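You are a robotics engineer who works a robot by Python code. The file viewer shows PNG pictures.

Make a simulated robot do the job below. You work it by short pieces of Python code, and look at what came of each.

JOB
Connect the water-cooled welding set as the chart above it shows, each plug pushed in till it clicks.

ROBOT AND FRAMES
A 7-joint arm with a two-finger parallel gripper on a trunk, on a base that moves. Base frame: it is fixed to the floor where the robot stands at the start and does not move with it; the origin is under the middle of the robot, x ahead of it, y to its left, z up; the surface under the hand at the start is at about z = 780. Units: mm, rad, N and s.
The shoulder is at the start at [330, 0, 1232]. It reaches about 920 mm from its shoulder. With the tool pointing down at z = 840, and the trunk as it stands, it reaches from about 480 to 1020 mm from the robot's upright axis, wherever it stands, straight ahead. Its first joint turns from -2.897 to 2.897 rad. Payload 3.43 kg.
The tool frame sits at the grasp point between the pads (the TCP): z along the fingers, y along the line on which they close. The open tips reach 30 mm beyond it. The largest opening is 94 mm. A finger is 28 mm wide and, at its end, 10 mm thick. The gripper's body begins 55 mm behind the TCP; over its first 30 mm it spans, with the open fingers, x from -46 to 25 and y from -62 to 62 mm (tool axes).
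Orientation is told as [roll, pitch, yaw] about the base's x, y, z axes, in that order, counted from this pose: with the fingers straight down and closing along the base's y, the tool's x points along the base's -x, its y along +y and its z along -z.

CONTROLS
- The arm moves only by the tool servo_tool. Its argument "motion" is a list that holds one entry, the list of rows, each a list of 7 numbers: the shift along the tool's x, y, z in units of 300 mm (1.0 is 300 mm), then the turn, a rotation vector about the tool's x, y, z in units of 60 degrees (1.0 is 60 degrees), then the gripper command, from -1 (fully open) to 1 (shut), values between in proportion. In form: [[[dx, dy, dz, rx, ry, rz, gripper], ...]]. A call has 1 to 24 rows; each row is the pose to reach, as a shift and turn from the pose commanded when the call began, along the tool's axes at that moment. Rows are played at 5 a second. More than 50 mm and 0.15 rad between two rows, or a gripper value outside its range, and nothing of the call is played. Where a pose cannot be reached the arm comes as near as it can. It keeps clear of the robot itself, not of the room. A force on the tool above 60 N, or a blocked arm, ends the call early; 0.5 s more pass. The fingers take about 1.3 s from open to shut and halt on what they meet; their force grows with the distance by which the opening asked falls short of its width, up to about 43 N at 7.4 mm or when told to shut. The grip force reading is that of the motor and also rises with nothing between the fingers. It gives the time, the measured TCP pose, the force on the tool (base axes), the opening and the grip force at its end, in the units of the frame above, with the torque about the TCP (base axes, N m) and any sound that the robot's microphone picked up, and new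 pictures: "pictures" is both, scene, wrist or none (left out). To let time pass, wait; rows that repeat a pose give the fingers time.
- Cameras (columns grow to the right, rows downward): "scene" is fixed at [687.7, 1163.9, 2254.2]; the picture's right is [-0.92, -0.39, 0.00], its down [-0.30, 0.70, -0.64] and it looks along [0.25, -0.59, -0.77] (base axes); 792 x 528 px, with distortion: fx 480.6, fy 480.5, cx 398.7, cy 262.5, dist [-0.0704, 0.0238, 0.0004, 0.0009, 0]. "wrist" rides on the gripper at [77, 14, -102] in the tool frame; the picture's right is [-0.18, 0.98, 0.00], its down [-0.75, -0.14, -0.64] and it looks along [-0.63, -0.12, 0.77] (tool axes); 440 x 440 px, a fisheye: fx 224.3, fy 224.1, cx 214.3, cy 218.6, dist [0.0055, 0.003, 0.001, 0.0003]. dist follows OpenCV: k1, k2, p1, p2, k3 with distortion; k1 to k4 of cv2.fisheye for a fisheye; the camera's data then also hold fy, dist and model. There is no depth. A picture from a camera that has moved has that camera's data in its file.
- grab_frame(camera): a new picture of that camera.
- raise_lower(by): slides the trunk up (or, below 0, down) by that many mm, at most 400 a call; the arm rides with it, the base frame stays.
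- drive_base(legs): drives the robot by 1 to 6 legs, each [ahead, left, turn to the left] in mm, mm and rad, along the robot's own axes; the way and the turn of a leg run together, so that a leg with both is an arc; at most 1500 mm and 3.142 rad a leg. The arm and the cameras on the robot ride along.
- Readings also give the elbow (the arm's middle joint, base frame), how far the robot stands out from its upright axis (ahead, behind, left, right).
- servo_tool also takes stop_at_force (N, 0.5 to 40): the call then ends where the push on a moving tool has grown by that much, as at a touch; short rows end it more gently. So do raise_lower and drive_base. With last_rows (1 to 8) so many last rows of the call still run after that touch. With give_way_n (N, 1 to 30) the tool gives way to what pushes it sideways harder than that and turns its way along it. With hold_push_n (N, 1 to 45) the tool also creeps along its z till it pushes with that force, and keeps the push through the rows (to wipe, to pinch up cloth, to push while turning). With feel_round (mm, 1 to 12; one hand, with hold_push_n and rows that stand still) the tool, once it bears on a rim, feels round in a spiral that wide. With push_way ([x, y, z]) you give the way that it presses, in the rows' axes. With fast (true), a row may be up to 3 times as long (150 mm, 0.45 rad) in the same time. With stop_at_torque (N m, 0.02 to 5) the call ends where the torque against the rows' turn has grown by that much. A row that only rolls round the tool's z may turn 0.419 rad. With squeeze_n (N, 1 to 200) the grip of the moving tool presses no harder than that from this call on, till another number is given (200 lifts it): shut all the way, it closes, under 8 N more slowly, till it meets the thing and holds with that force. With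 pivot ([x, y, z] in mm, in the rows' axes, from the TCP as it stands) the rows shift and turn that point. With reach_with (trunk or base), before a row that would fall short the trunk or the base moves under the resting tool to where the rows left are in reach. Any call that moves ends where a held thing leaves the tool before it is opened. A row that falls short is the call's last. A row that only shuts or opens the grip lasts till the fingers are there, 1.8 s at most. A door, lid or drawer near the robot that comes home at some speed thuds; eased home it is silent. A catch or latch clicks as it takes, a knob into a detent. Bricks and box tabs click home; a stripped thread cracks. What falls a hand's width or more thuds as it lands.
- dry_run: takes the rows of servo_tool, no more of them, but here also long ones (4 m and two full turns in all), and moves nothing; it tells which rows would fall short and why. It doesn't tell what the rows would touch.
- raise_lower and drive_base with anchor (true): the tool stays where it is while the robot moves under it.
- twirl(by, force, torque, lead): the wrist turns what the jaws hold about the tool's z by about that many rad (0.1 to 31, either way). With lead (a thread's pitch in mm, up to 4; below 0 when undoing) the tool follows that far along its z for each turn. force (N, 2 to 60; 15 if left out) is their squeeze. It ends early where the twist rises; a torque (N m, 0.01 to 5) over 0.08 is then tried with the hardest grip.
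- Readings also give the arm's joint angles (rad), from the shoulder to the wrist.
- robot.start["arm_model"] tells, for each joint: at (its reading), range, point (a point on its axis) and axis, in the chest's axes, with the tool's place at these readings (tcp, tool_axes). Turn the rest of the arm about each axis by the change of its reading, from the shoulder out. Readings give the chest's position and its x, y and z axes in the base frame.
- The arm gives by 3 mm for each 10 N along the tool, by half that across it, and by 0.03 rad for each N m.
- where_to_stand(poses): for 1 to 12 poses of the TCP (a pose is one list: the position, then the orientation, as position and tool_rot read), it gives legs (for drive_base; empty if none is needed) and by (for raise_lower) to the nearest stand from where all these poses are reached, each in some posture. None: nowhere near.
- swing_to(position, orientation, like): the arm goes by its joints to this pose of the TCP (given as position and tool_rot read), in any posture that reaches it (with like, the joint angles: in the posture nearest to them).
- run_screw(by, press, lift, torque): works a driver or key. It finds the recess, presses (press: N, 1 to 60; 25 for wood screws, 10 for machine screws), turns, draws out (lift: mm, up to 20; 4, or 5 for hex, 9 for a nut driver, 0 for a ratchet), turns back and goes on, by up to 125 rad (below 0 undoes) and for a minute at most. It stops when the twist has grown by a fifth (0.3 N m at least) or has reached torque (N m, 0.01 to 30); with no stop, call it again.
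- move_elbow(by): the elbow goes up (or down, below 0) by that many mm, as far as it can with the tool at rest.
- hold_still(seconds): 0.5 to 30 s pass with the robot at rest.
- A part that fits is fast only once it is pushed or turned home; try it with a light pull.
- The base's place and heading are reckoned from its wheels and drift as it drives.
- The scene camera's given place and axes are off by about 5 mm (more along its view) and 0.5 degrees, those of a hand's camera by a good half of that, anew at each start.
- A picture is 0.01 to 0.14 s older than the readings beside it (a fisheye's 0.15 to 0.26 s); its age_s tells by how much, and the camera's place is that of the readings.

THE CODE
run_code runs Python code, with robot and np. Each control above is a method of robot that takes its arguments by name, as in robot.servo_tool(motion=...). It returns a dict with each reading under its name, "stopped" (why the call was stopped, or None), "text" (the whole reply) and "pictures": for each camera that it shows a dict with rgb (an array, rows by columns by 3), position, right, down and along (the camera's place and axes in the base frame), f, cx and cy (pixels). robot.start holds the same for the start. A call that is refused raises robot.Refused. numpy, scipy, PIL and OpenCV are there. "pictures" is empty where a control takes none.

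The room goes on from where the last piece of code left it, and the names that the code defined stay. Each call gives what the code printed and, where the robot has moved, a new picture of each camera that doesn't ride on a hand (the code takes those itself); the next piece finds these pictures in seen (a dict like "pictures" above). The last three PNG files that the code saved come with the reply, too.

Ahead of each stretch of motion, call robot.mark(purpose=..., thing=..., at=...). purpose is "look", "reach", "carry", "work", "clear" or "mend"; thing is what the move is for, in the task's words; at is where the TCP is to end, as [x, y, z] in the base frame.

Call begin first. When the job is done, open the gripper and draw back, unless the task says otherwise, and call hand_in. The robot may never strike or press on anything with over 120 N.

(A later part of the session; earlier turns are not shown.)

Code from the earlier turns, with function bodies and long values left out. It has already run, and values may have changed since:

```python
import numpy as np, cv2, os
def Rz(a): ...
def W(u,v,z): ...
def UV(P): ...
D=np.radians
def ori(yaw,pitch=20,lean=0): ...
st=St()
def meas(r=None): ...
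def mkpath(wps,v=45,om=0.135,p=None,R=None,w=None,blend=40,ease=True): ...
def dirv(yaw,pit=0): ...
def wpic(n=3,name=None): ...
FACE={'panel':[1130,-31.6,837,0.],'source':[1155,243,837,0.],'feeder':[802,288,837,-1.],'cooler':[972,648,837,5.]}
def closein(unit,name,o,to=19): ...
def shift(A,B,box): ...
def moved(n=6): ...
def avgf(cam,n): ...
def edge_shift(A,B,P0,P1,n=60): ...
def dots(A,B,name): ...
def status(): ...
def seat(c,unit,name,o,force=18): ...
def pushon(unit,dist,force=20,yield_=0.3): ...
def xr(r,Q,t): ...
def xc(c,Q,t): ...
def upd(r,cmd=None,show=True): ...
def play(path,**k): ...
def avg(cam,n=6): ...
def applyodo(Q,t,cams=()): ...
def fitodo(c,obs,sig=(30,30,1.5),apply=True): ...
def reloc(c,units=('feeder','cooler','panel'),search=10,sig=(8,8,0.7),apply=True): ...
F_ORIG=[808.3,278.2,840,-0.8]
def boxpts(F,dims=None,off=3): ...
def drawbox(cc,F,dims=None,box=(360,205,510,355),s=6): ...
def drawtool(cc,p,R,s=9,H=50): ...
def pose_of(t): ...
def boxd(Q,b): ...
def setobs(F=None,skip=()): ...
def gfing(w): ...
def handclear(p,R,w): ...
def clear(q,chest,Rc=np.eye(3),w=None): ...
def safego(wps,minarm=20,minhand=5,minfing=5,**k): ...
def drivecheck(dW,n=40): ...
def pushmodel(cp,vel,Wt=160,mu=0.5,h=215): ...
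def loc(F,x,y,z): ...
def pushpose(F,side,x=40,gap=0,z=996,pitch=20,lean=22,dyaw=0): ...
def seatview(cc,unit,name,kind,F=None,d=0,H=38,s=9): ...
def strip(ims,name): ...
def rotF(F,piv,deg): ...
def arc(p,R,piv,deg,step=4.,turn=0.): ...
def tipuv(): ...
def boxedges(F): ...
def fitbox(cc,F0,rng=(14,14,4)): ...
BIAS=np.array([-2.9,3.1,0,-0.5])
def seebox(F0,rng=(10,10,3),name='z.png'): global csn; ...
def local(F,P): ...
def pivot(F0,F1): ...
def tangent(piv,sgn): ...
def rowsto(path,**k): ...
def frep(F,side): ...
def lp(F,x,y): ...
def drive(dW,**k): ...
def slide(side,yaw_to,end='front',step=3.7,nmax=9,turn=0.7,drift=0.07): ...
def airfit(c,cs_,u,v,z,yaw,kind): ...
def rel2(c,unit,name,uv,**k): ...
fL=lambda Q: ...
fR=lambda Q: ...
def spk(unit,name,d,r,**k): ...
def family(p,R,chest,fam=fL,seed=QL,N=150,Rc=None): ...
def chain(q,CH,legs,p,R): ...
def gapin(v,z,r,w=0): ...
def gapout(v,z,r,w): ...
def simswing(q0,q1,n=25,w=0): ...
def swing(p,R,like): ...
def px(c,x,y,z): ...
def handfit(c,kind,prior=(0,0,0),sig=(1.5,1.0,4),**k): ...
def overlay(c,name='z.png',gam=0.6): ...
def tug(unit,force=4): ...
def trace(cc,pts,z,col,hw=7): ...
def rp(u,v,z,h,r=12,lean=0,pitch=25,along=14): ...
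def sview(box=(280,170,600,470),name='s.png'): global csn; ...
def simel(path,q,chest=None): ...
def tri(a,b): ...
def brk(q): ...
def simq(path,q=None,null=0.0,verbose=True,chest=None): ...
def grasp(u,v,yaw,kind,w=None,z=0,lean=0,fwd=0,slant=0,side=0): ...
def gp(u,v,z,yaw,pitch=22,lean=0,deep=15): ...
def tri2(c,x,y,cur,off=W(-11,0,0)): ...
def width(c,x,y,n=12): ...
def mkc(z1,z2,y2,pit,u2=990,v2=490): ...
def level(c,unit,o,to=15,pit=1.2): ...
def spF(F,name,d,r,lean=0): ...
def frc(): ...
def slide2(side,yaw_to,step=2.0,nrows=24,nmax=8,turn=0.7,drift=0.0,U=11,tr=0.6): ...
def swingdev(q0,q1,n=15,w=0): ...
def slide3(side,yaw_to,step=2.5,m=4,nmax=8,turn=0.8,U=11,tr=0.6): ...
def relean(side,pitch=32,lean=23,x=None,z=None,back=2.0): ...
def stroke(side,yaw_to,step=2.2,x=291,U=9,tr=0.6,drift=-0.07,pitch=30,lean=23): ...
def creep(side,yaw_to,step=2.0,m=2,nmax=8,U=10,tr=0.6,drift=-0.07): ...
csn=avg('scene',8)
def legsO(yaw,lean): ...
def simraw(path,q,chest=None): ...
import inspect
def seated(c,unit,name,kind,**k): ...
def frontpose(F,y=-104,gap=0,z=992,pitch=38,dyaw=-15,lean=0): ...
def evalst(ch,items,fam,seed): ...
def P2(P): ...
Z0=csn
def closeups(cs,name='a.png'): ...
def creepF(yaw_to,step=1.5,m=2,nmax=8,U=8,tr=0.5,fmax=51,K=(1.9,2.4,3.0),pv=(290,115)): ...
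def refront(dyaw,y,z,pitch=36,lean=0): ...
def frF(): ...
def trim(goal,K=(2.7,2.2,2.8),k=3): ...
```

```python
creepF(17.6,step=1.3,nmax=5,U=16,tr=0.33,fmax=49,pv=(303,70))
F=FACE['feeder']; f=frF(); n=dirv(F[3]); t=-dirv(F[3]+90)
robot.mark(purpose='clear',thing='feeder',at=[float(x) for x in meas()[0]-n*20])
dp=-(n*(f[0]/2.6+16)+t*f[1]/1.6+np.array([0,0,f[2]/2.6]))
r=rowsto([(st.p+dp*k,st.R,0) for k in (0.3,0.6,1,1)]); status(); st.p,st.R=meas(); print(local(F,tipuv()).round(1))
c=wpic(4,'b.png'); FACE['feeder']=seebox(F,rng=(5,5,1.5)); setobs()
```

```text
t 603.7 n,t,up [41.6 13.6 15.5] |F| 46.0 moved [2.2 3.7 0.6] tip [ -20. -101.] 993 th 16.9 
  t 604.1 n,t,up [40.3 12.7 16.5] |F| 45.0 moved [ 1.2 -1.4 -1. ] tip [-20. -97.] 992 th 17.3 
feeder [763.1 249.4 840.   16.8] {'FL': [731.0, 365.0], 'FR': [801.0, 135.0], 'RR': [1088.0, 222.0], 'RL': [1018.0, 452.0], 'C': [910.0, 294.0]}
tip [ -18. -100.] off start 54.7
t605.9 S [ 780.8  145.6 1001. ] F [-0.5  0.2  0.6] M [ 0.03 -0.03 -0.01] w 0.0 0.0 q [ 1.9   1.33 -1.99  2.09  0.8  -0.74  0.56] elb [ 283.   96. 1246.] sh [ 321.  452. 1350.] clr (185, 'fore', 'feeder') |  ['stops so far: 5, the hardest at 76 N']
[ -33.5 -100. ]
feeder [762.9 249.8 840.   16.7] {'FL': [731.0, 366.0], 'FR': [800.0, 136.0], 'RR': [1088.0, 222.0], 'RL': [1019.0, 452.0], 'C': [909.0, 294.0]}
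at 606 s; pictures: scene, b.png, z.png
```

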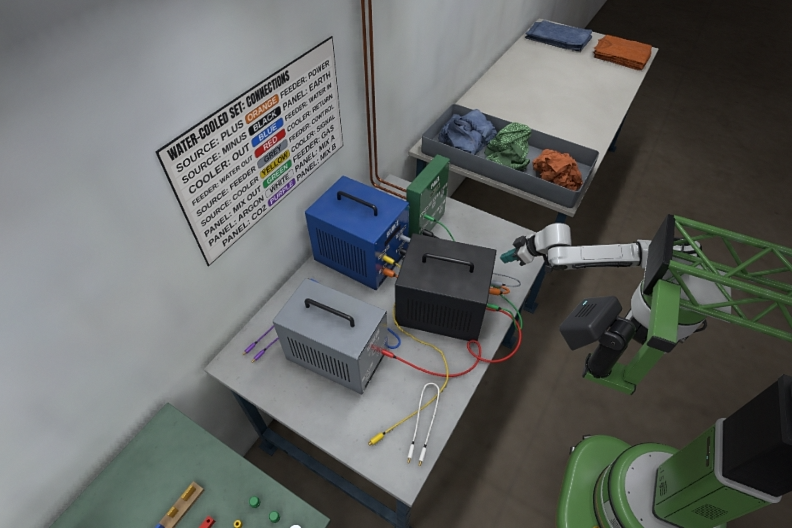

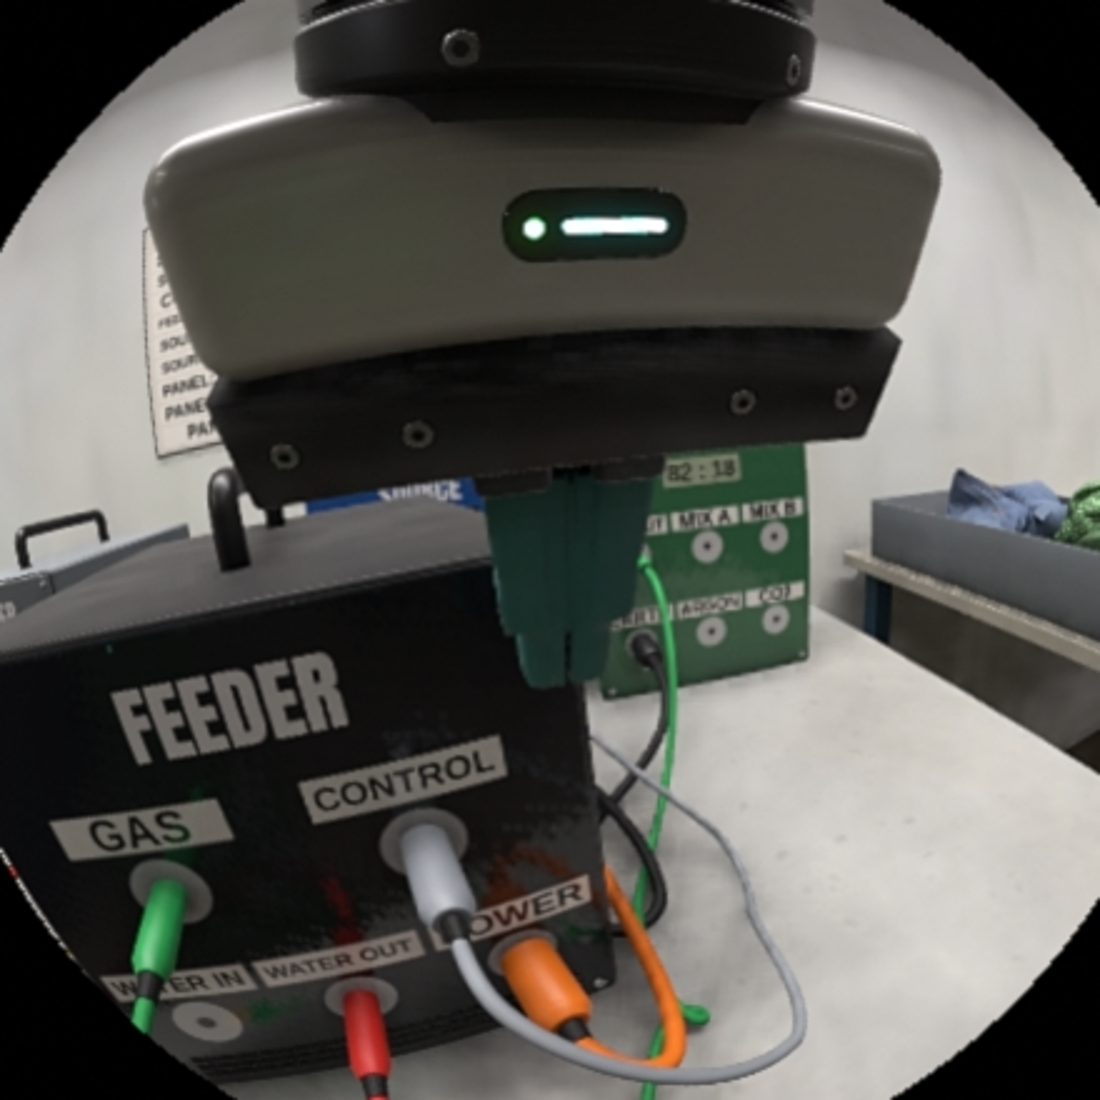

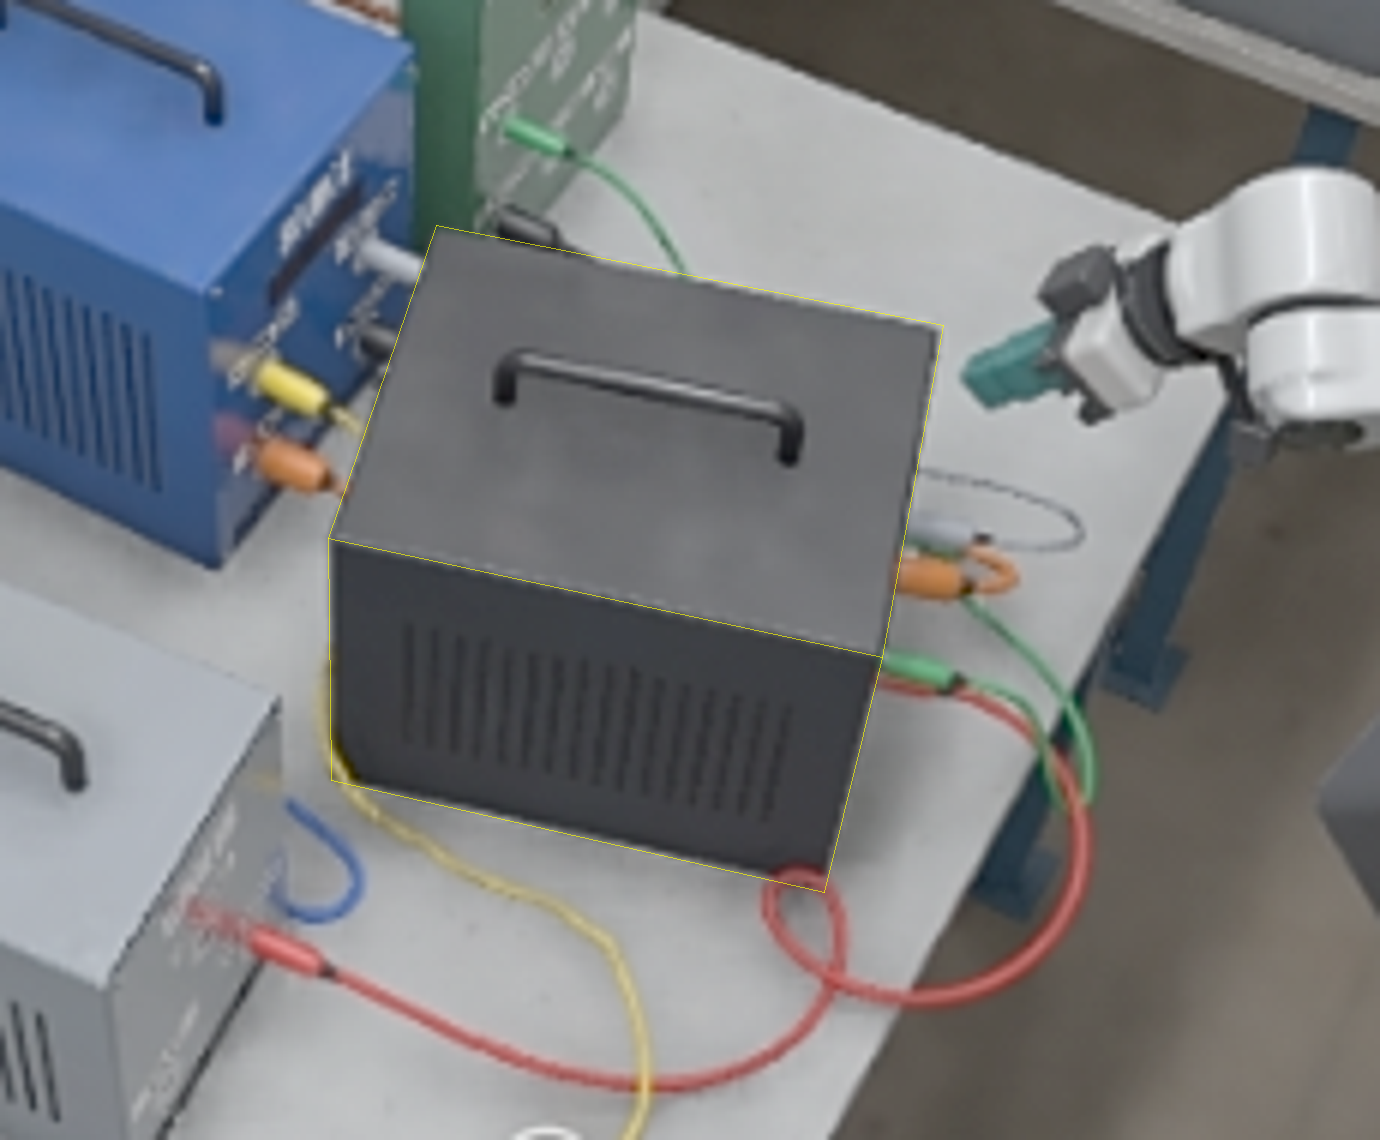

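```python
print(BIAS,F_ORIG)
s0=robot.start['pictures']['scene']; s0=dict(csn,rgb=s0['rgb']); Fs0=fitbox(s0,np.array(F_ORIG)+BIAS,(6,6,2)); print('start picture',np.round(np.array(Fs0)-BIAS,1),boxpts(list(np.array(Fs0)-BIAS))['C'])
drawbox(s0,Fs0,box=(340,195,570,385),s=6).save('z.png')
reloc(c,('panel',),search=14,sig=(5,5,0.4),apply=False)
```

```text
[-2.9  3.1  0.  -0.5] [808.3, 278.2, 840, -0.8]
start picture [807.8 277.6 840.   -1. ] [960.75039922 274.83810496]
odo fix du,dv,deg,dz [-0.22  0.21  0.   -0.05] sd [3.39 3.07 0.31] chi 0.2 ['ARGON', 'CO2', 'MIX A', 'MIX B']
at 606 s; pictures: z.png
```

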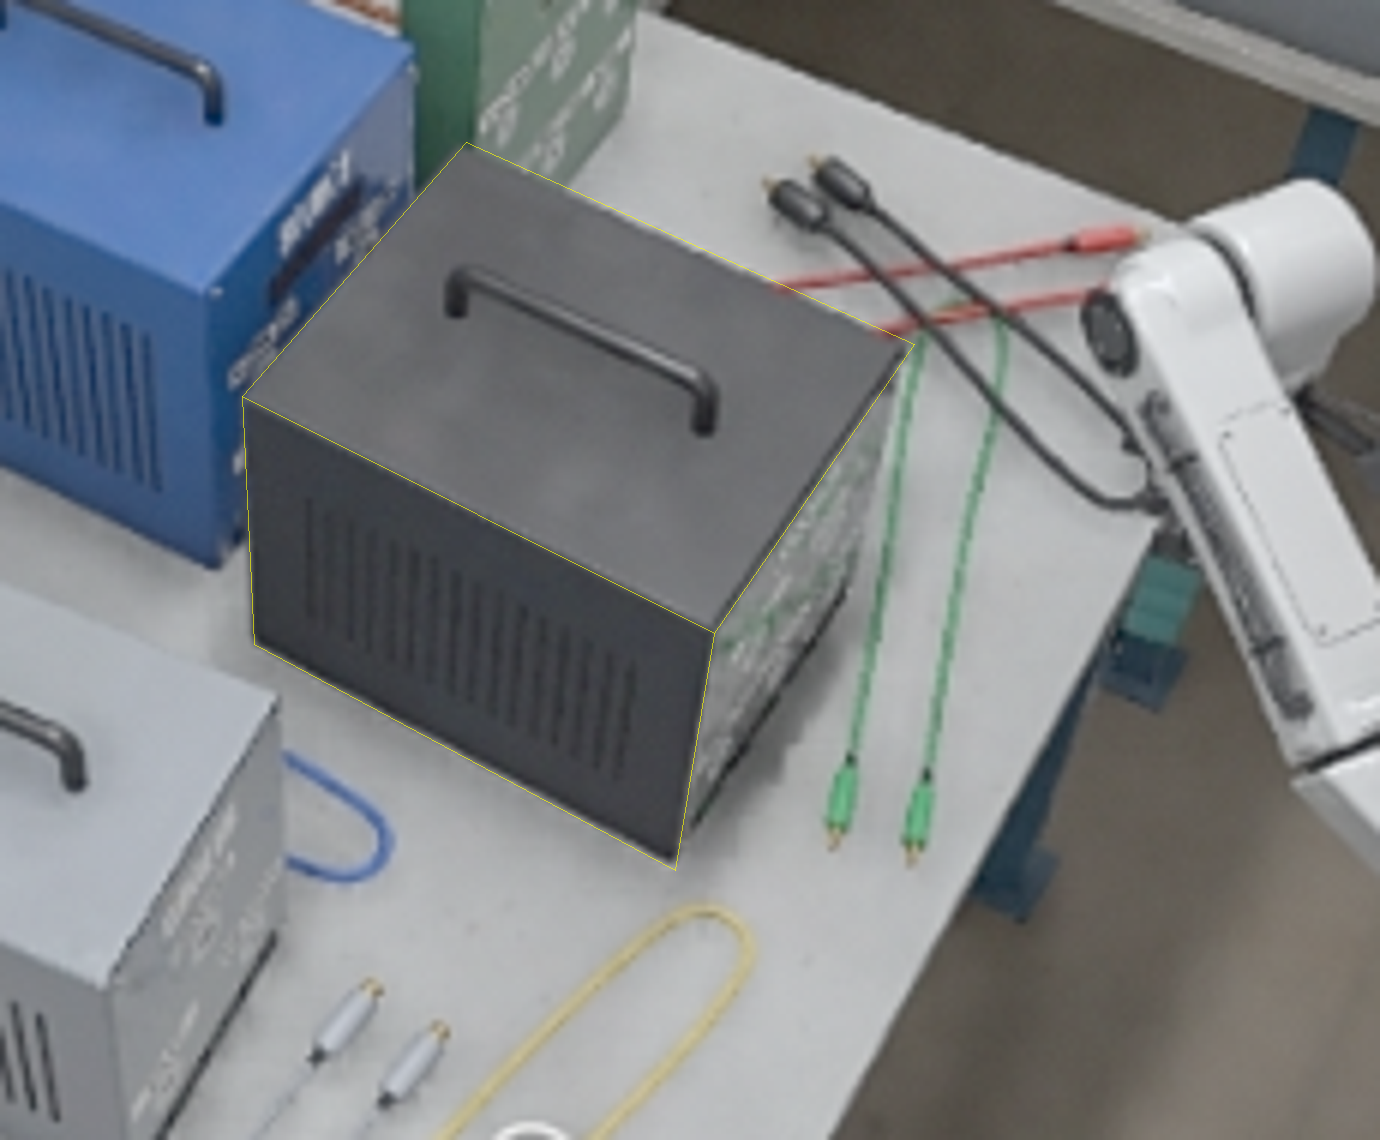

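```python
F0=FACE['feeder']; pp,Rp=pushpose(F0,1,285,12,990,30,23)
robot.mark(purpose='reach',thing='left wall of the feeder, to slide it back to its place',at=[float(x) for x in pp])
wps=[(st.p+W(-8,0,70),ori(5,36,0),0),(W(800,290,1125),ori(12,32,-10),0),(pp+W(-55,-5,85),Rp,0),(pp+W(-4,3,20),Rp,0),(pp,Rp,0)]
path=mkpath(wps,v=42,blend=25); simq(path)
if st.sim[0]>50 and st.sim[1]>15 and st.sim[3]<3 and st.sim[2]>0.1 and st.sim[4]>8:
    r=play(path+[path[-1]]); c=wpic(3,'b.png')
```

```text
15 rows; end q [ 0.75  1.38 -1.96  1.62  0.65 -1.17  0.96] elb [ 636.  272. 1266.] arm (120, 'feeder', 'fore', 14) hand (22, 'feeder', 'body', 14) fing (11, 'feeder', 14) margin (0.26, 'j4', 5) err 0.0
t609.5 S [1015.7  474.4  992.1] F [-0.5  0.6 -0.3] M [-0.02 -0.01  0.02] w 0.0 0.0 q [ 0.76  1.38 -1.96  1.62  0.65 -1.17  0.95] elb [ 635.  269. 1266.] sh [ 322.  452. 1347.] clr (118, 'fore', 'feeder') |  ['stops so far: 5, the hardest at 76 N']
at 609 s; pictures: scene, b.png
```

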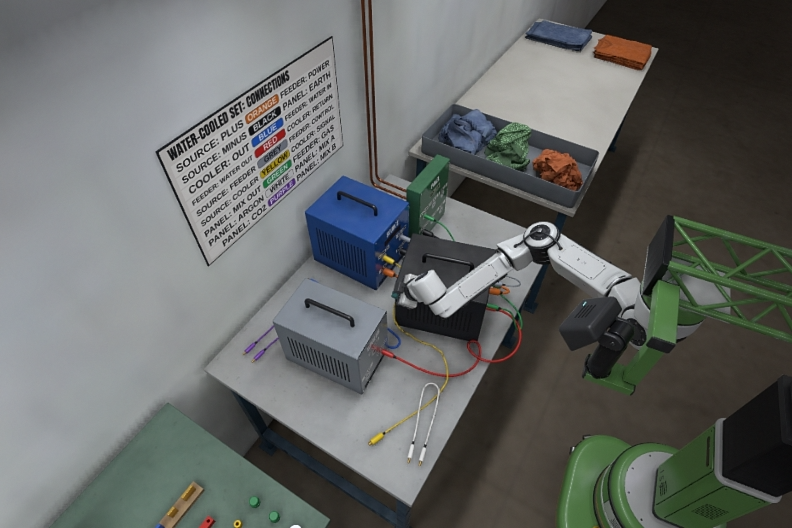

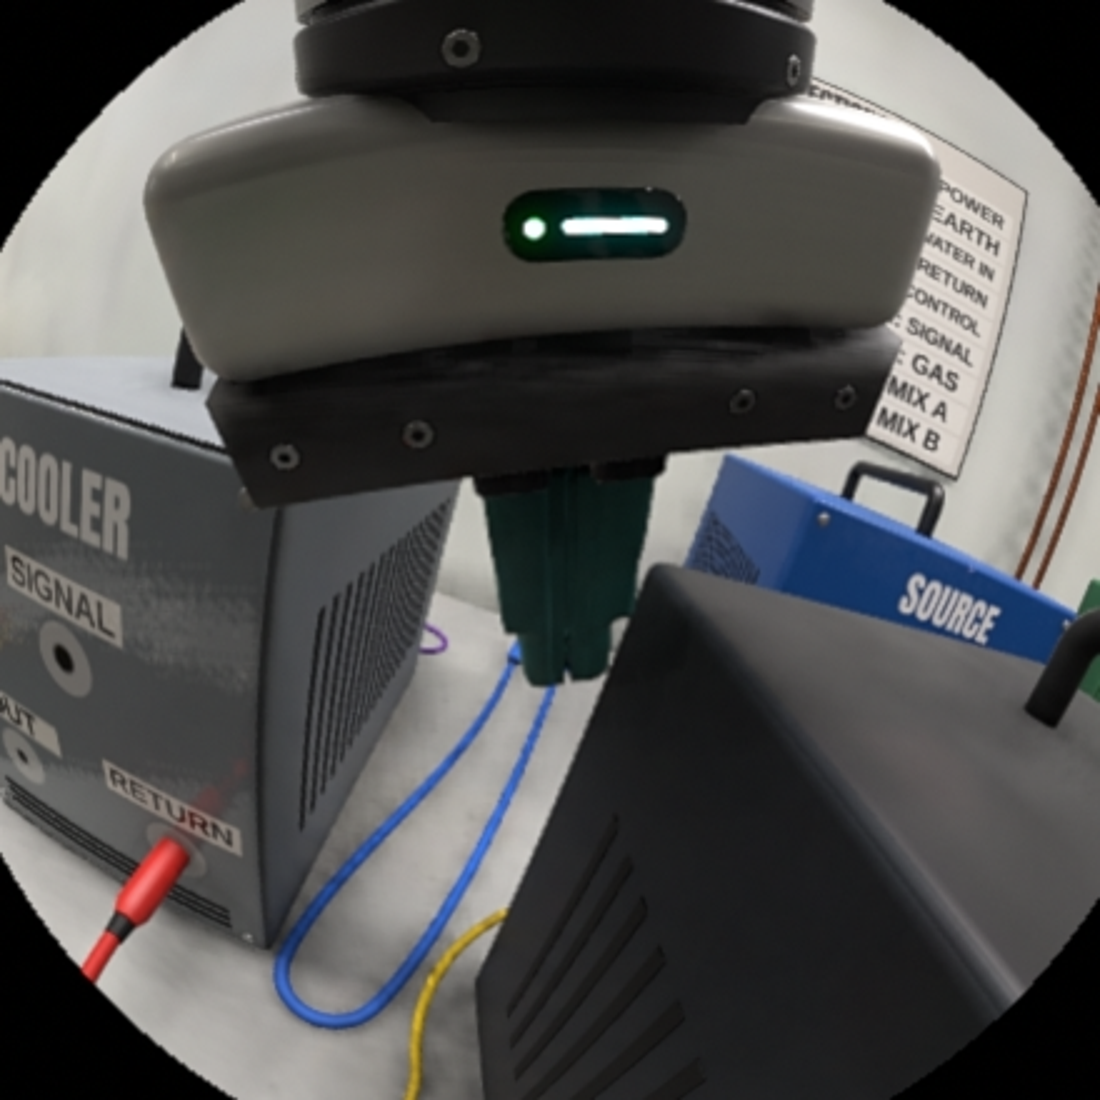

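```python
src=inspect.getsource(creep).replace("1.2 if t0[2]<1002","1.6 if t0[2]<1002").replace("U*0.9","U*0.8").replace("[16,8,3]","[14,6,4]").replace(">52",">49.5").replace("def creep(","def creepS("); exec(src)
n=-dirv(F0[3]+90); pv=np.array(UV(loc(F0,35,-120,0))[:2]); pe=pushpose(rotF(F0,pv,-4.7),1,286,0,990,30,23)[0]
robot.mark(purpose='work',thing='slide the feeder back to its place',at=[float(x) for x in pe])
r=play([(st.p+n*d,st.R,0) for d in (4,7,9,11,13,15,17,19,21,23)],stop_at_force=5)
print(local(F0,tipuv()).round(1),tipuv()[2])
if r['stopped']: creepS(1,12,step=1.3,nmax=12,U=16,tr=0.36); closeups([Z0,csn])
```

```text
t611.3 S [1017.3  466.7  993.1] F [0.5 2.3 0.8] M [ 0.04 -0.    0.03] w 0.0 0.0 q [ 0.77  1.38 -1.95  1.61  0.66 -1.16  0.93] elb [ 633.  265. 1262.] sh [ 322.  452. 1347.] clr (115, 'fore', 'feeder') | stopped in row 7: the force on the tool changed by as much as was asked; th ['stops so far: 5, the hardest at 76 N']
[284.5 133.5] 990.5027648341854
  t 612.4 n,t,up [18.6 10.6  3.9] |F| 22.0 moved [0.5 0.6 0.9] tip [285. 133.] th 16.7 
  t 613.2 n,t,up [31.5 11.5  7.4] |F| 34.0 moved [0.9 0.6 0.9] tip [286. 132.] th 16.7 
  t 613.8 n,t,up [36.1 14.  11.2] |F| 40.0 moved [ 0.1 -0.  -0. ] tip [286. 132.] th 16.7 
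  t 614.5 n,t,up [39.5 19.  10.3] |F| 45.0 moved [0.  0.2 0. ] tip [286. 132.] th 16.7 
  t 615.0 n,t,up [41.  20.6 10.4] |F| 47.0 moved [-1.5 -0.2 -0.9] tip [285. 134.] th 16.7 
  t 615.5 n,t,up [43.3 23.4 10.5] |F| 50.0 moved [0.3 0.2 0.1] tip [285. 134.] th 16.6 
feeder [763.1 250.1 840.   16.7] {'FL': [732.0, 366.0], 'FR': [800.0, 136.0], 'RR': [1088.0, 222.0], 'RL': [1019.0, 452.0], 'C': [910.0, 294.0]}
tip [286. 133.]
at 616 s; pictures: scene, z.png, a.png
```

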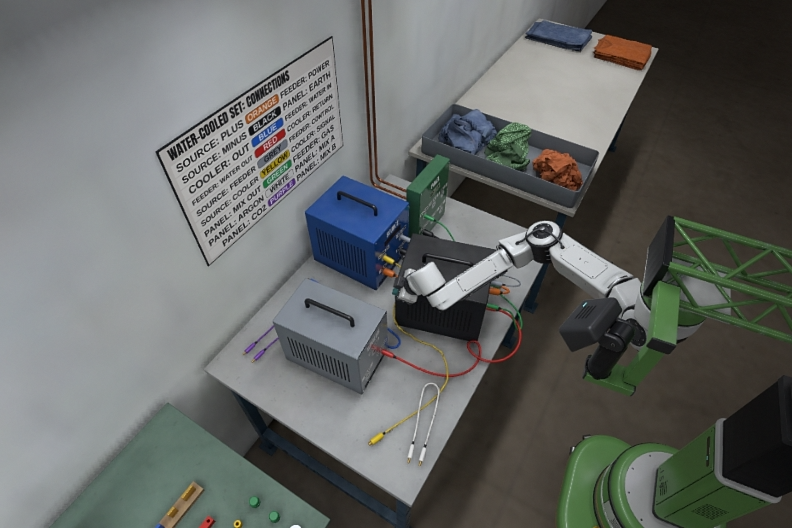

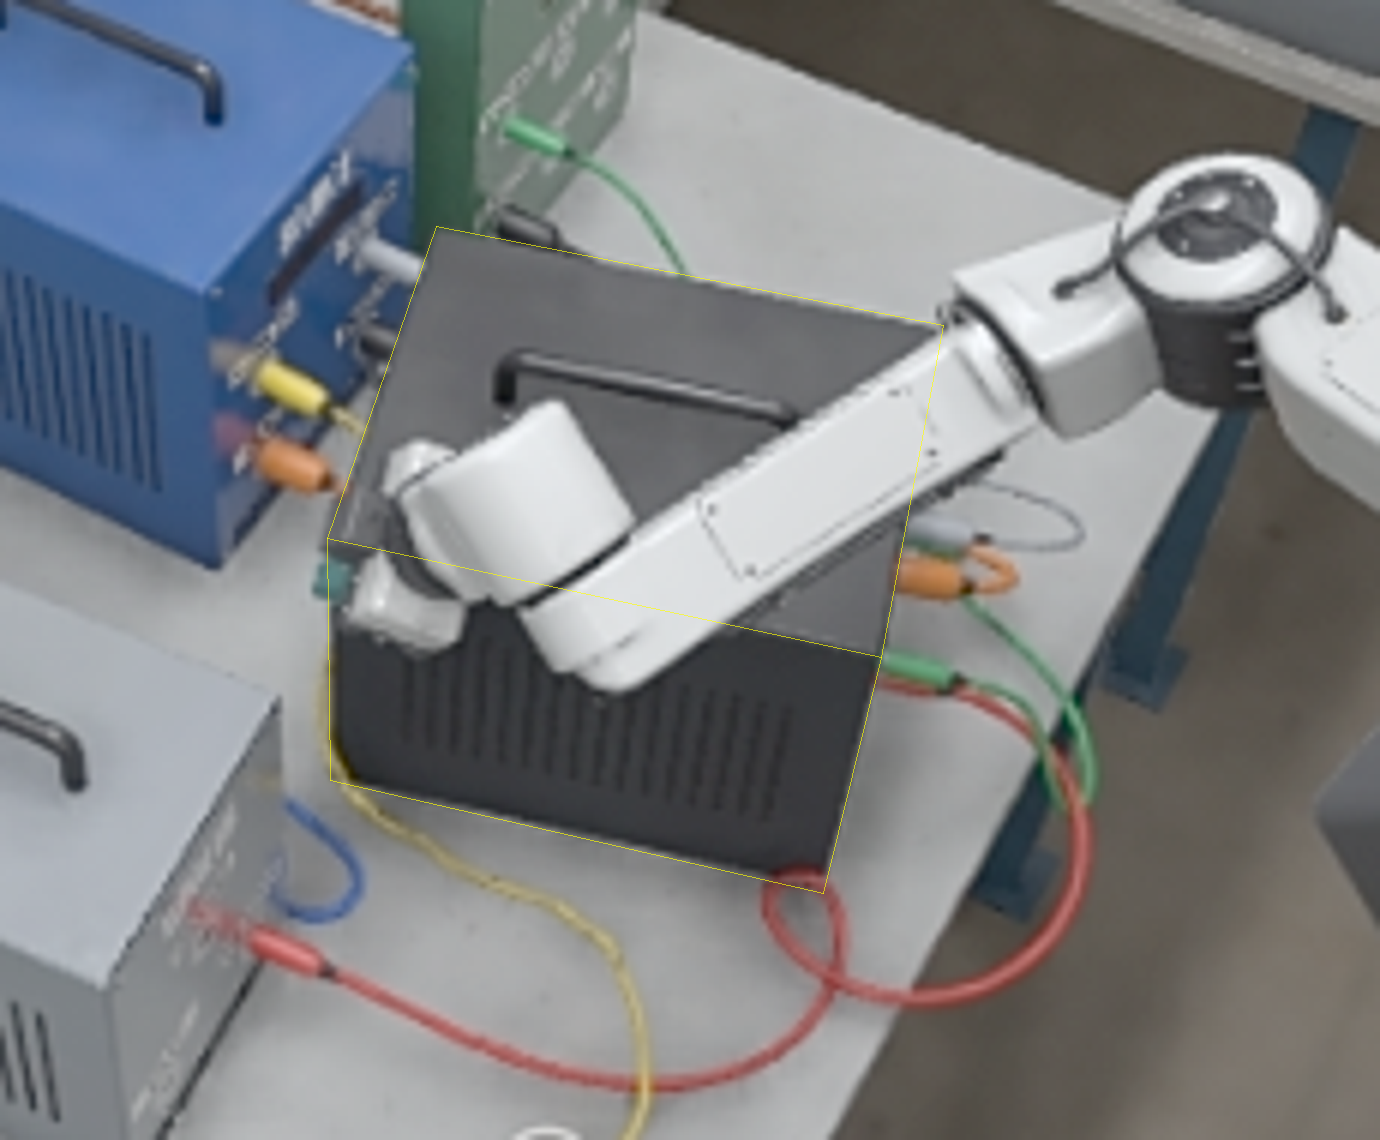

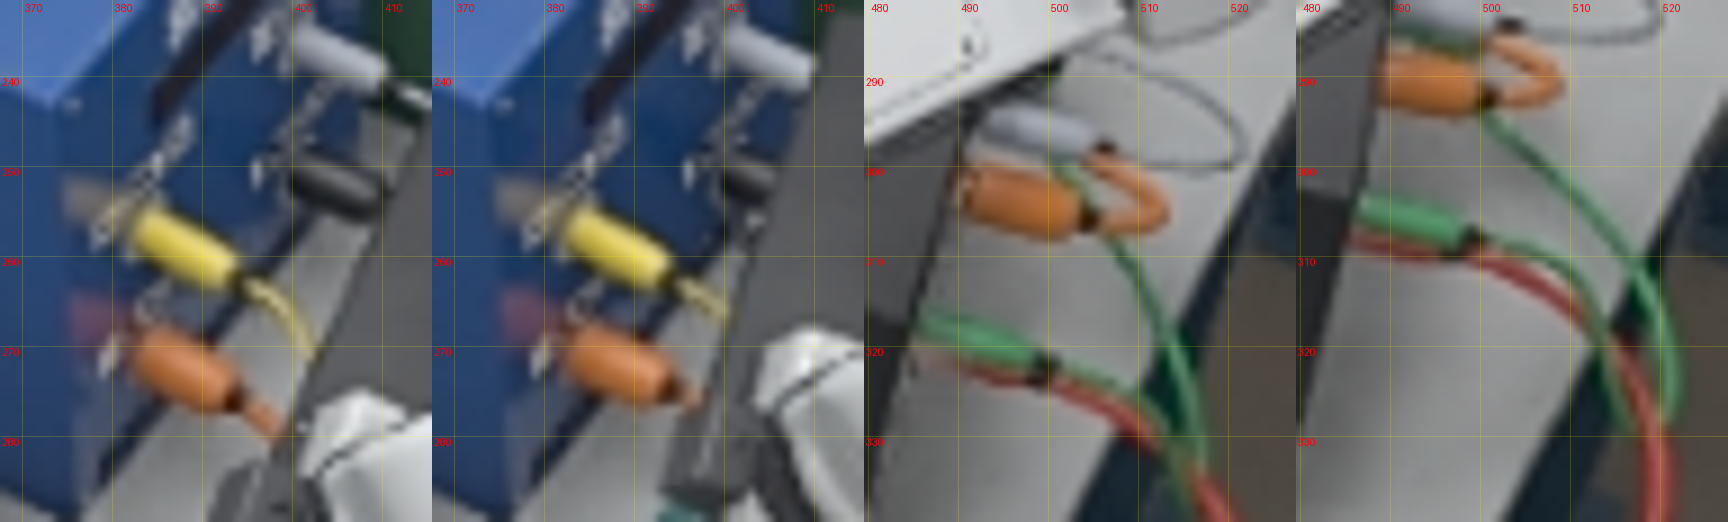

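```python
def frS():
    F=FACE['feeder']; f=-np.array(st.r['contact_force']); return np.array([-f@dirv(F[3]+90),f@dirv(F[3]),f[2]])
def stepS(d,k=2,turn=0):
    F=FACE['feeder']; t0=tipuv(); n=-dirv(F[3]+90); t=dirv(F[3]); dp=n*d[0]+t*d[1]+np.array([0,0,d[2]]); tip=st.p+st.R@[0,0,30]; rows=[]
    for j in range(k): R=Rz(-D(turn)*(j+1)/k)@st.R; rows.append((tip+dp*(j+1)/k-R@[0,0,30],R,0))
    r=rowsto(rows); mv=tipuv()-t0
    print('step',np.round(d,1),'->',frS().round(1),np.linalg.norm(frS()).round(),'moved',np.round([UV(n)@mv,UV(t)@mv,mv[2]],1),local(F,tipuv()).round(),round(tipuv()[2]),(r['stopped'] or '')[:60])
stepS((0,-2,3.5))
```

```text
step [ 0.  -2.   3.5] -> [40.6 15.7 19.4] 48.0 moved [ 1.9  1.3 -0.6] [287. 131.] 991
at 616 s; pictures: scene
```

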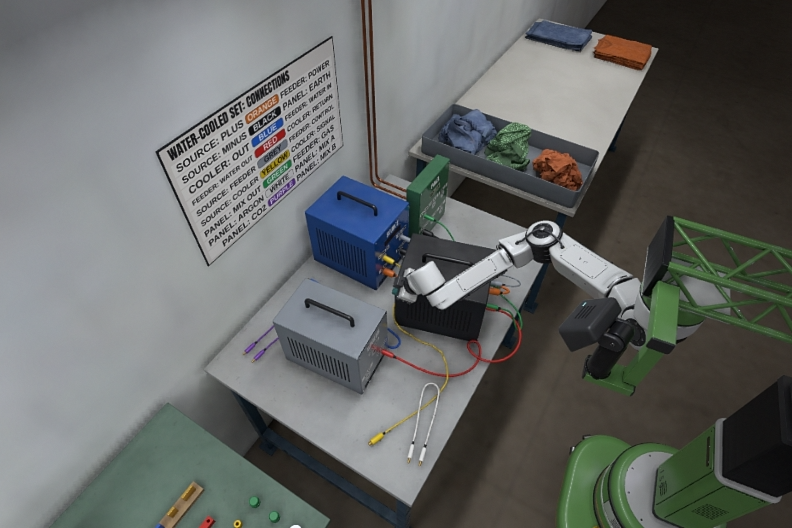

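```python
def walkS(nmax,adv,U=19,tr=0.37,dn=1.8,fmax=52):
    F=FACE['feeder']; n=-dirv(F[3]+90); t0=tipuv()
    for i in range(nmax):
        f=frS(); stepS((dn,dn*0.75+np.clip((tr*f[0]-f[1])/2.8*0.7,-2,1),np.clip((U-f[2])/3*0.7,-1.5,1.8)),turn=0.4*dn/1.8)
        if st.r['stopped'] or np.linalg.norm(frS())>fmax or UV(n)@(tipuv()-t0)>adv or tipuv()[2]>1005: break
    mv=UV(n)@(tipuv()-t0); FACE['feeder']=seebox(rotF(F,pv,-np.degrees(mv/250)),rng=(5,5,1.5)); setobs(); F=FACE['feeder']
    print('advance',round(mv,1),'centre off',np.linalg.norm(boxpts(F)['C']-[960.8,274.8]).round(1),'face off',np.linalg.norm(np.array(F[:2])-[807.8,277.6]).round(1))
walkS(10,17); closeups([Z0,csn])
```

```text
step [ 1.8  1.2 -0.1] -> [42.  13.5 19.7] 48.0 moved [1.4 1.7 1. ] [289. 130.] 992 
step [ 1.8  1.9 -0.2] -> [44.1 15.1 17. ] 50.0 moved [ 0.2 -1.1 -0.6] [287. 129.] 991 
step [1.8 1.7 0.5] -> [43.8 17.5 18. ] 51.0 moved [1.  2.5 0.7] [290. 128.] 992 
step [1.8 1.  0.2] -> [44.3 16.9 19.1] 51.0 moved [ 2.   2.1 -0.4] [292. 126.] 992 
step [ 1.8  1.2 -0. ] -> [ 9.1 -2.8 -2.5] 10.0 moved [ 0.6 -0.5  0.2] [292. 126.] 992 stopped in row 2: the force on the tool passed its limit at 
feeder [764.8 251.2 840.   14.7] {'FL': [737.0, 368.0], 'FR': [798.0, 136.0], 'RR': [1088.0, 212.0], 'RL': [1027.0, 444.0], 'C': [913.0, 290.0]}
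advance 5.2 centre off 50.4 face off 50.5
at 620 s; hardest force stop 76 N; pictures: scene, z.png, a.png
```

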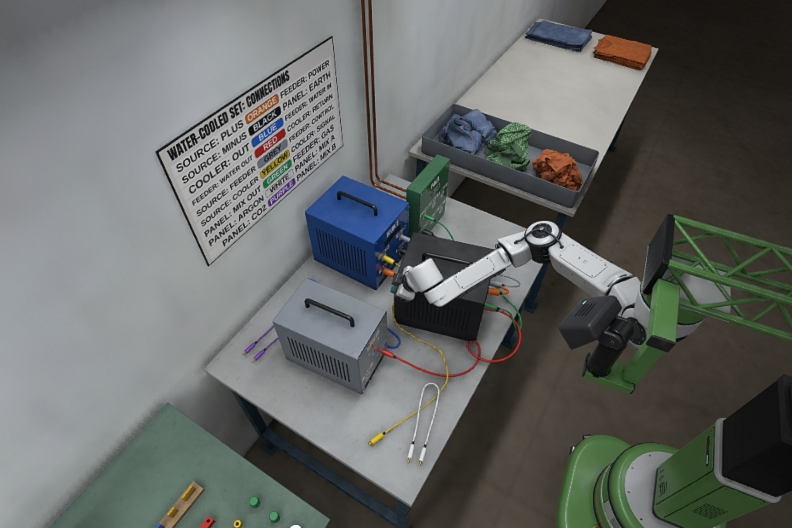

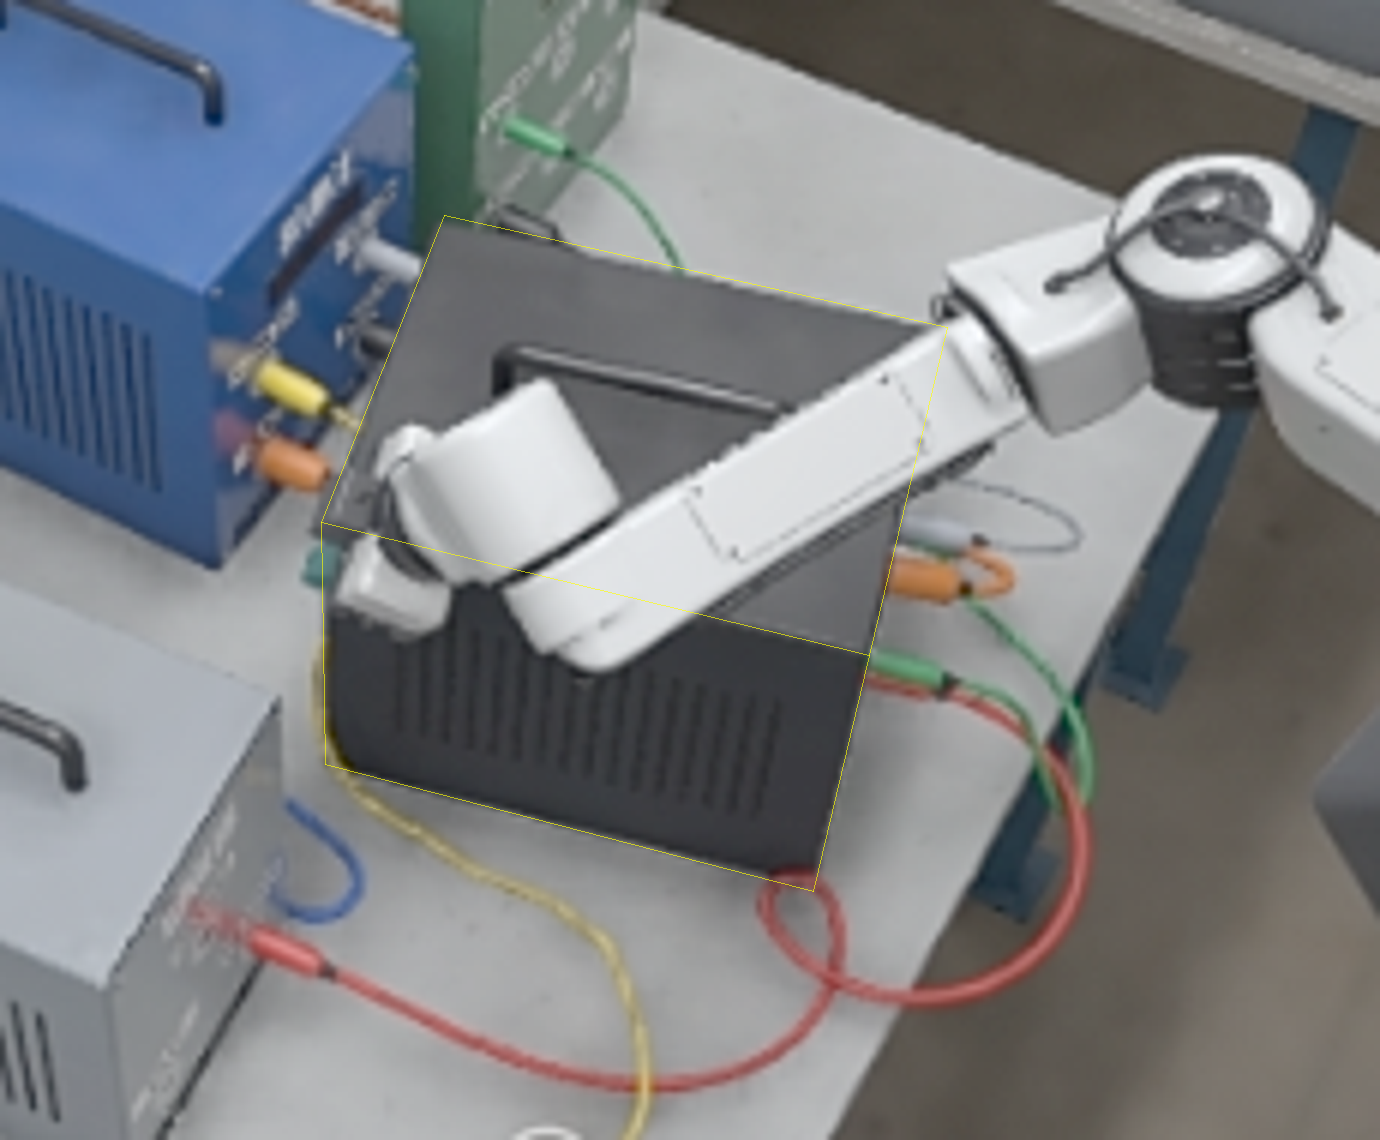

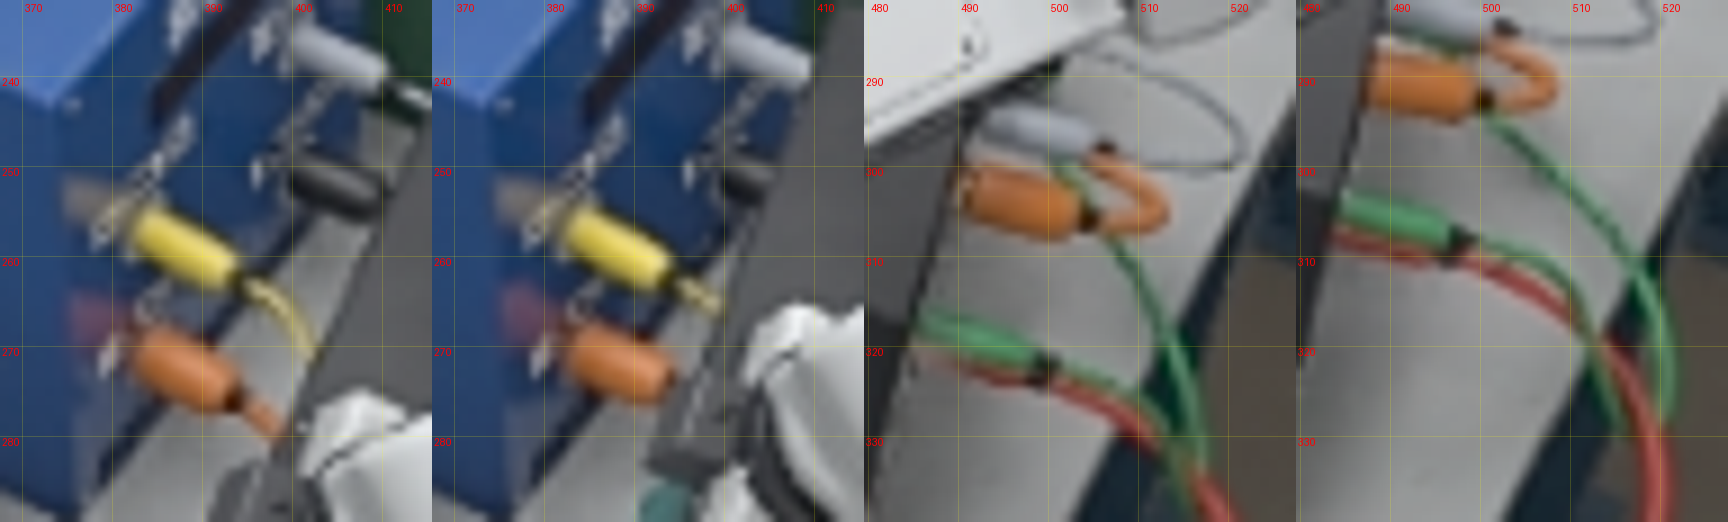

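```python
print(st.r['stopped']); st.p,st.R=meas(); print(local(FACE['feeder'],tipuv()).round(1))
stepS((10,2.5,4.0),k=3)
f=frS(); stepS(((36-f[0])/2.0,(9-f[1])/2.8,(17-f[2])/3),k=2)
```

```text
stopped in row 2: the force on the tool passed its limit at 76 N (the readings are from after the stop); the commanded pose is now the measured one
[285.1 135.3]
step [10.   2.5  4. ] -> [18.4  4.8  5.9] 20.0 moved [1.  0.2 0.5] [285. 134.] 992 
step [8.8 1.5 3.7] -> [29.4 12.7 10.8] 34.0 moved [-0.3 -0.8 -0.5] [284. 135.] 992
at 622 s; pictures: scene
```

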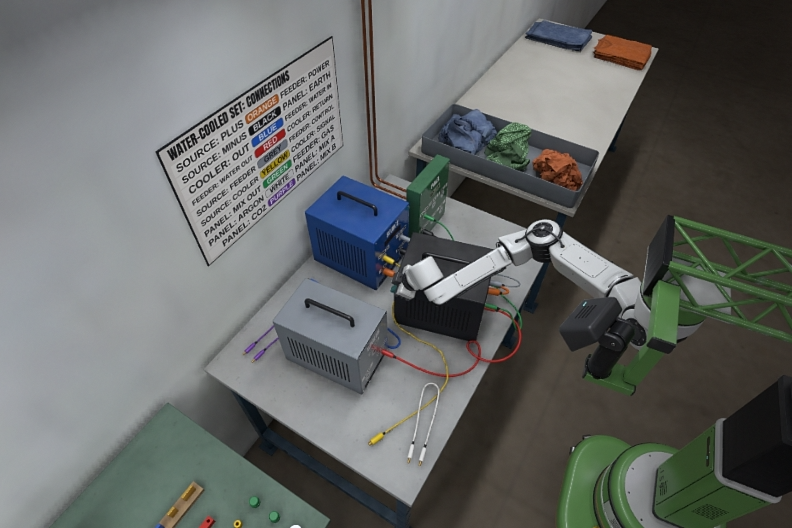

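```python
stepS((5,-1.2,4.0),k=2)
walkS(12,10.5,U=22,tr=0.25,dn=1.3,fmax=52); closeups([Z0,csn])
```

```text
step [ 5.  -1.2  4. ] -> [38.   4.4 19.6] 43.0 moved [-0.7  0.1  1.9] [285. 135.] 994 
step [1.3 2.  0.6] -> [40.9 13.9 18.5] 47.0 moved [0.1 0.2 0.1] [285. 135.] 994 
step [1.3 0.1 0.8] -> [42.5 15.1 19.6] 49.0 moved [0.1 0.  0.1] [285. 135.] 994 
step [ 1.3 -0.2  0.6] -> [41.8 11.5 22.2] 49.0 moved [ 0.1  0.2 -0.5] [285. 135.] 993 
step [ 1.3  0.7 -0. ] -> [45.5 15.9 21.3] 53.0 moved [0.  0.1 0.1] [285. 135.] 993 
feeder [764.7 251.6 840.   14.7] {'FL': [737.0, 368.0], 'FR': [798.0, 136.0], 'RR': [1088.0, 212.0], 'RL': [1027.0, 444.0], 'C': [913.0, 290.0]}
advance 0.3 centre off 50.6 face off 50.4
at 625 s; pictures: scene, z.png, a.png
```

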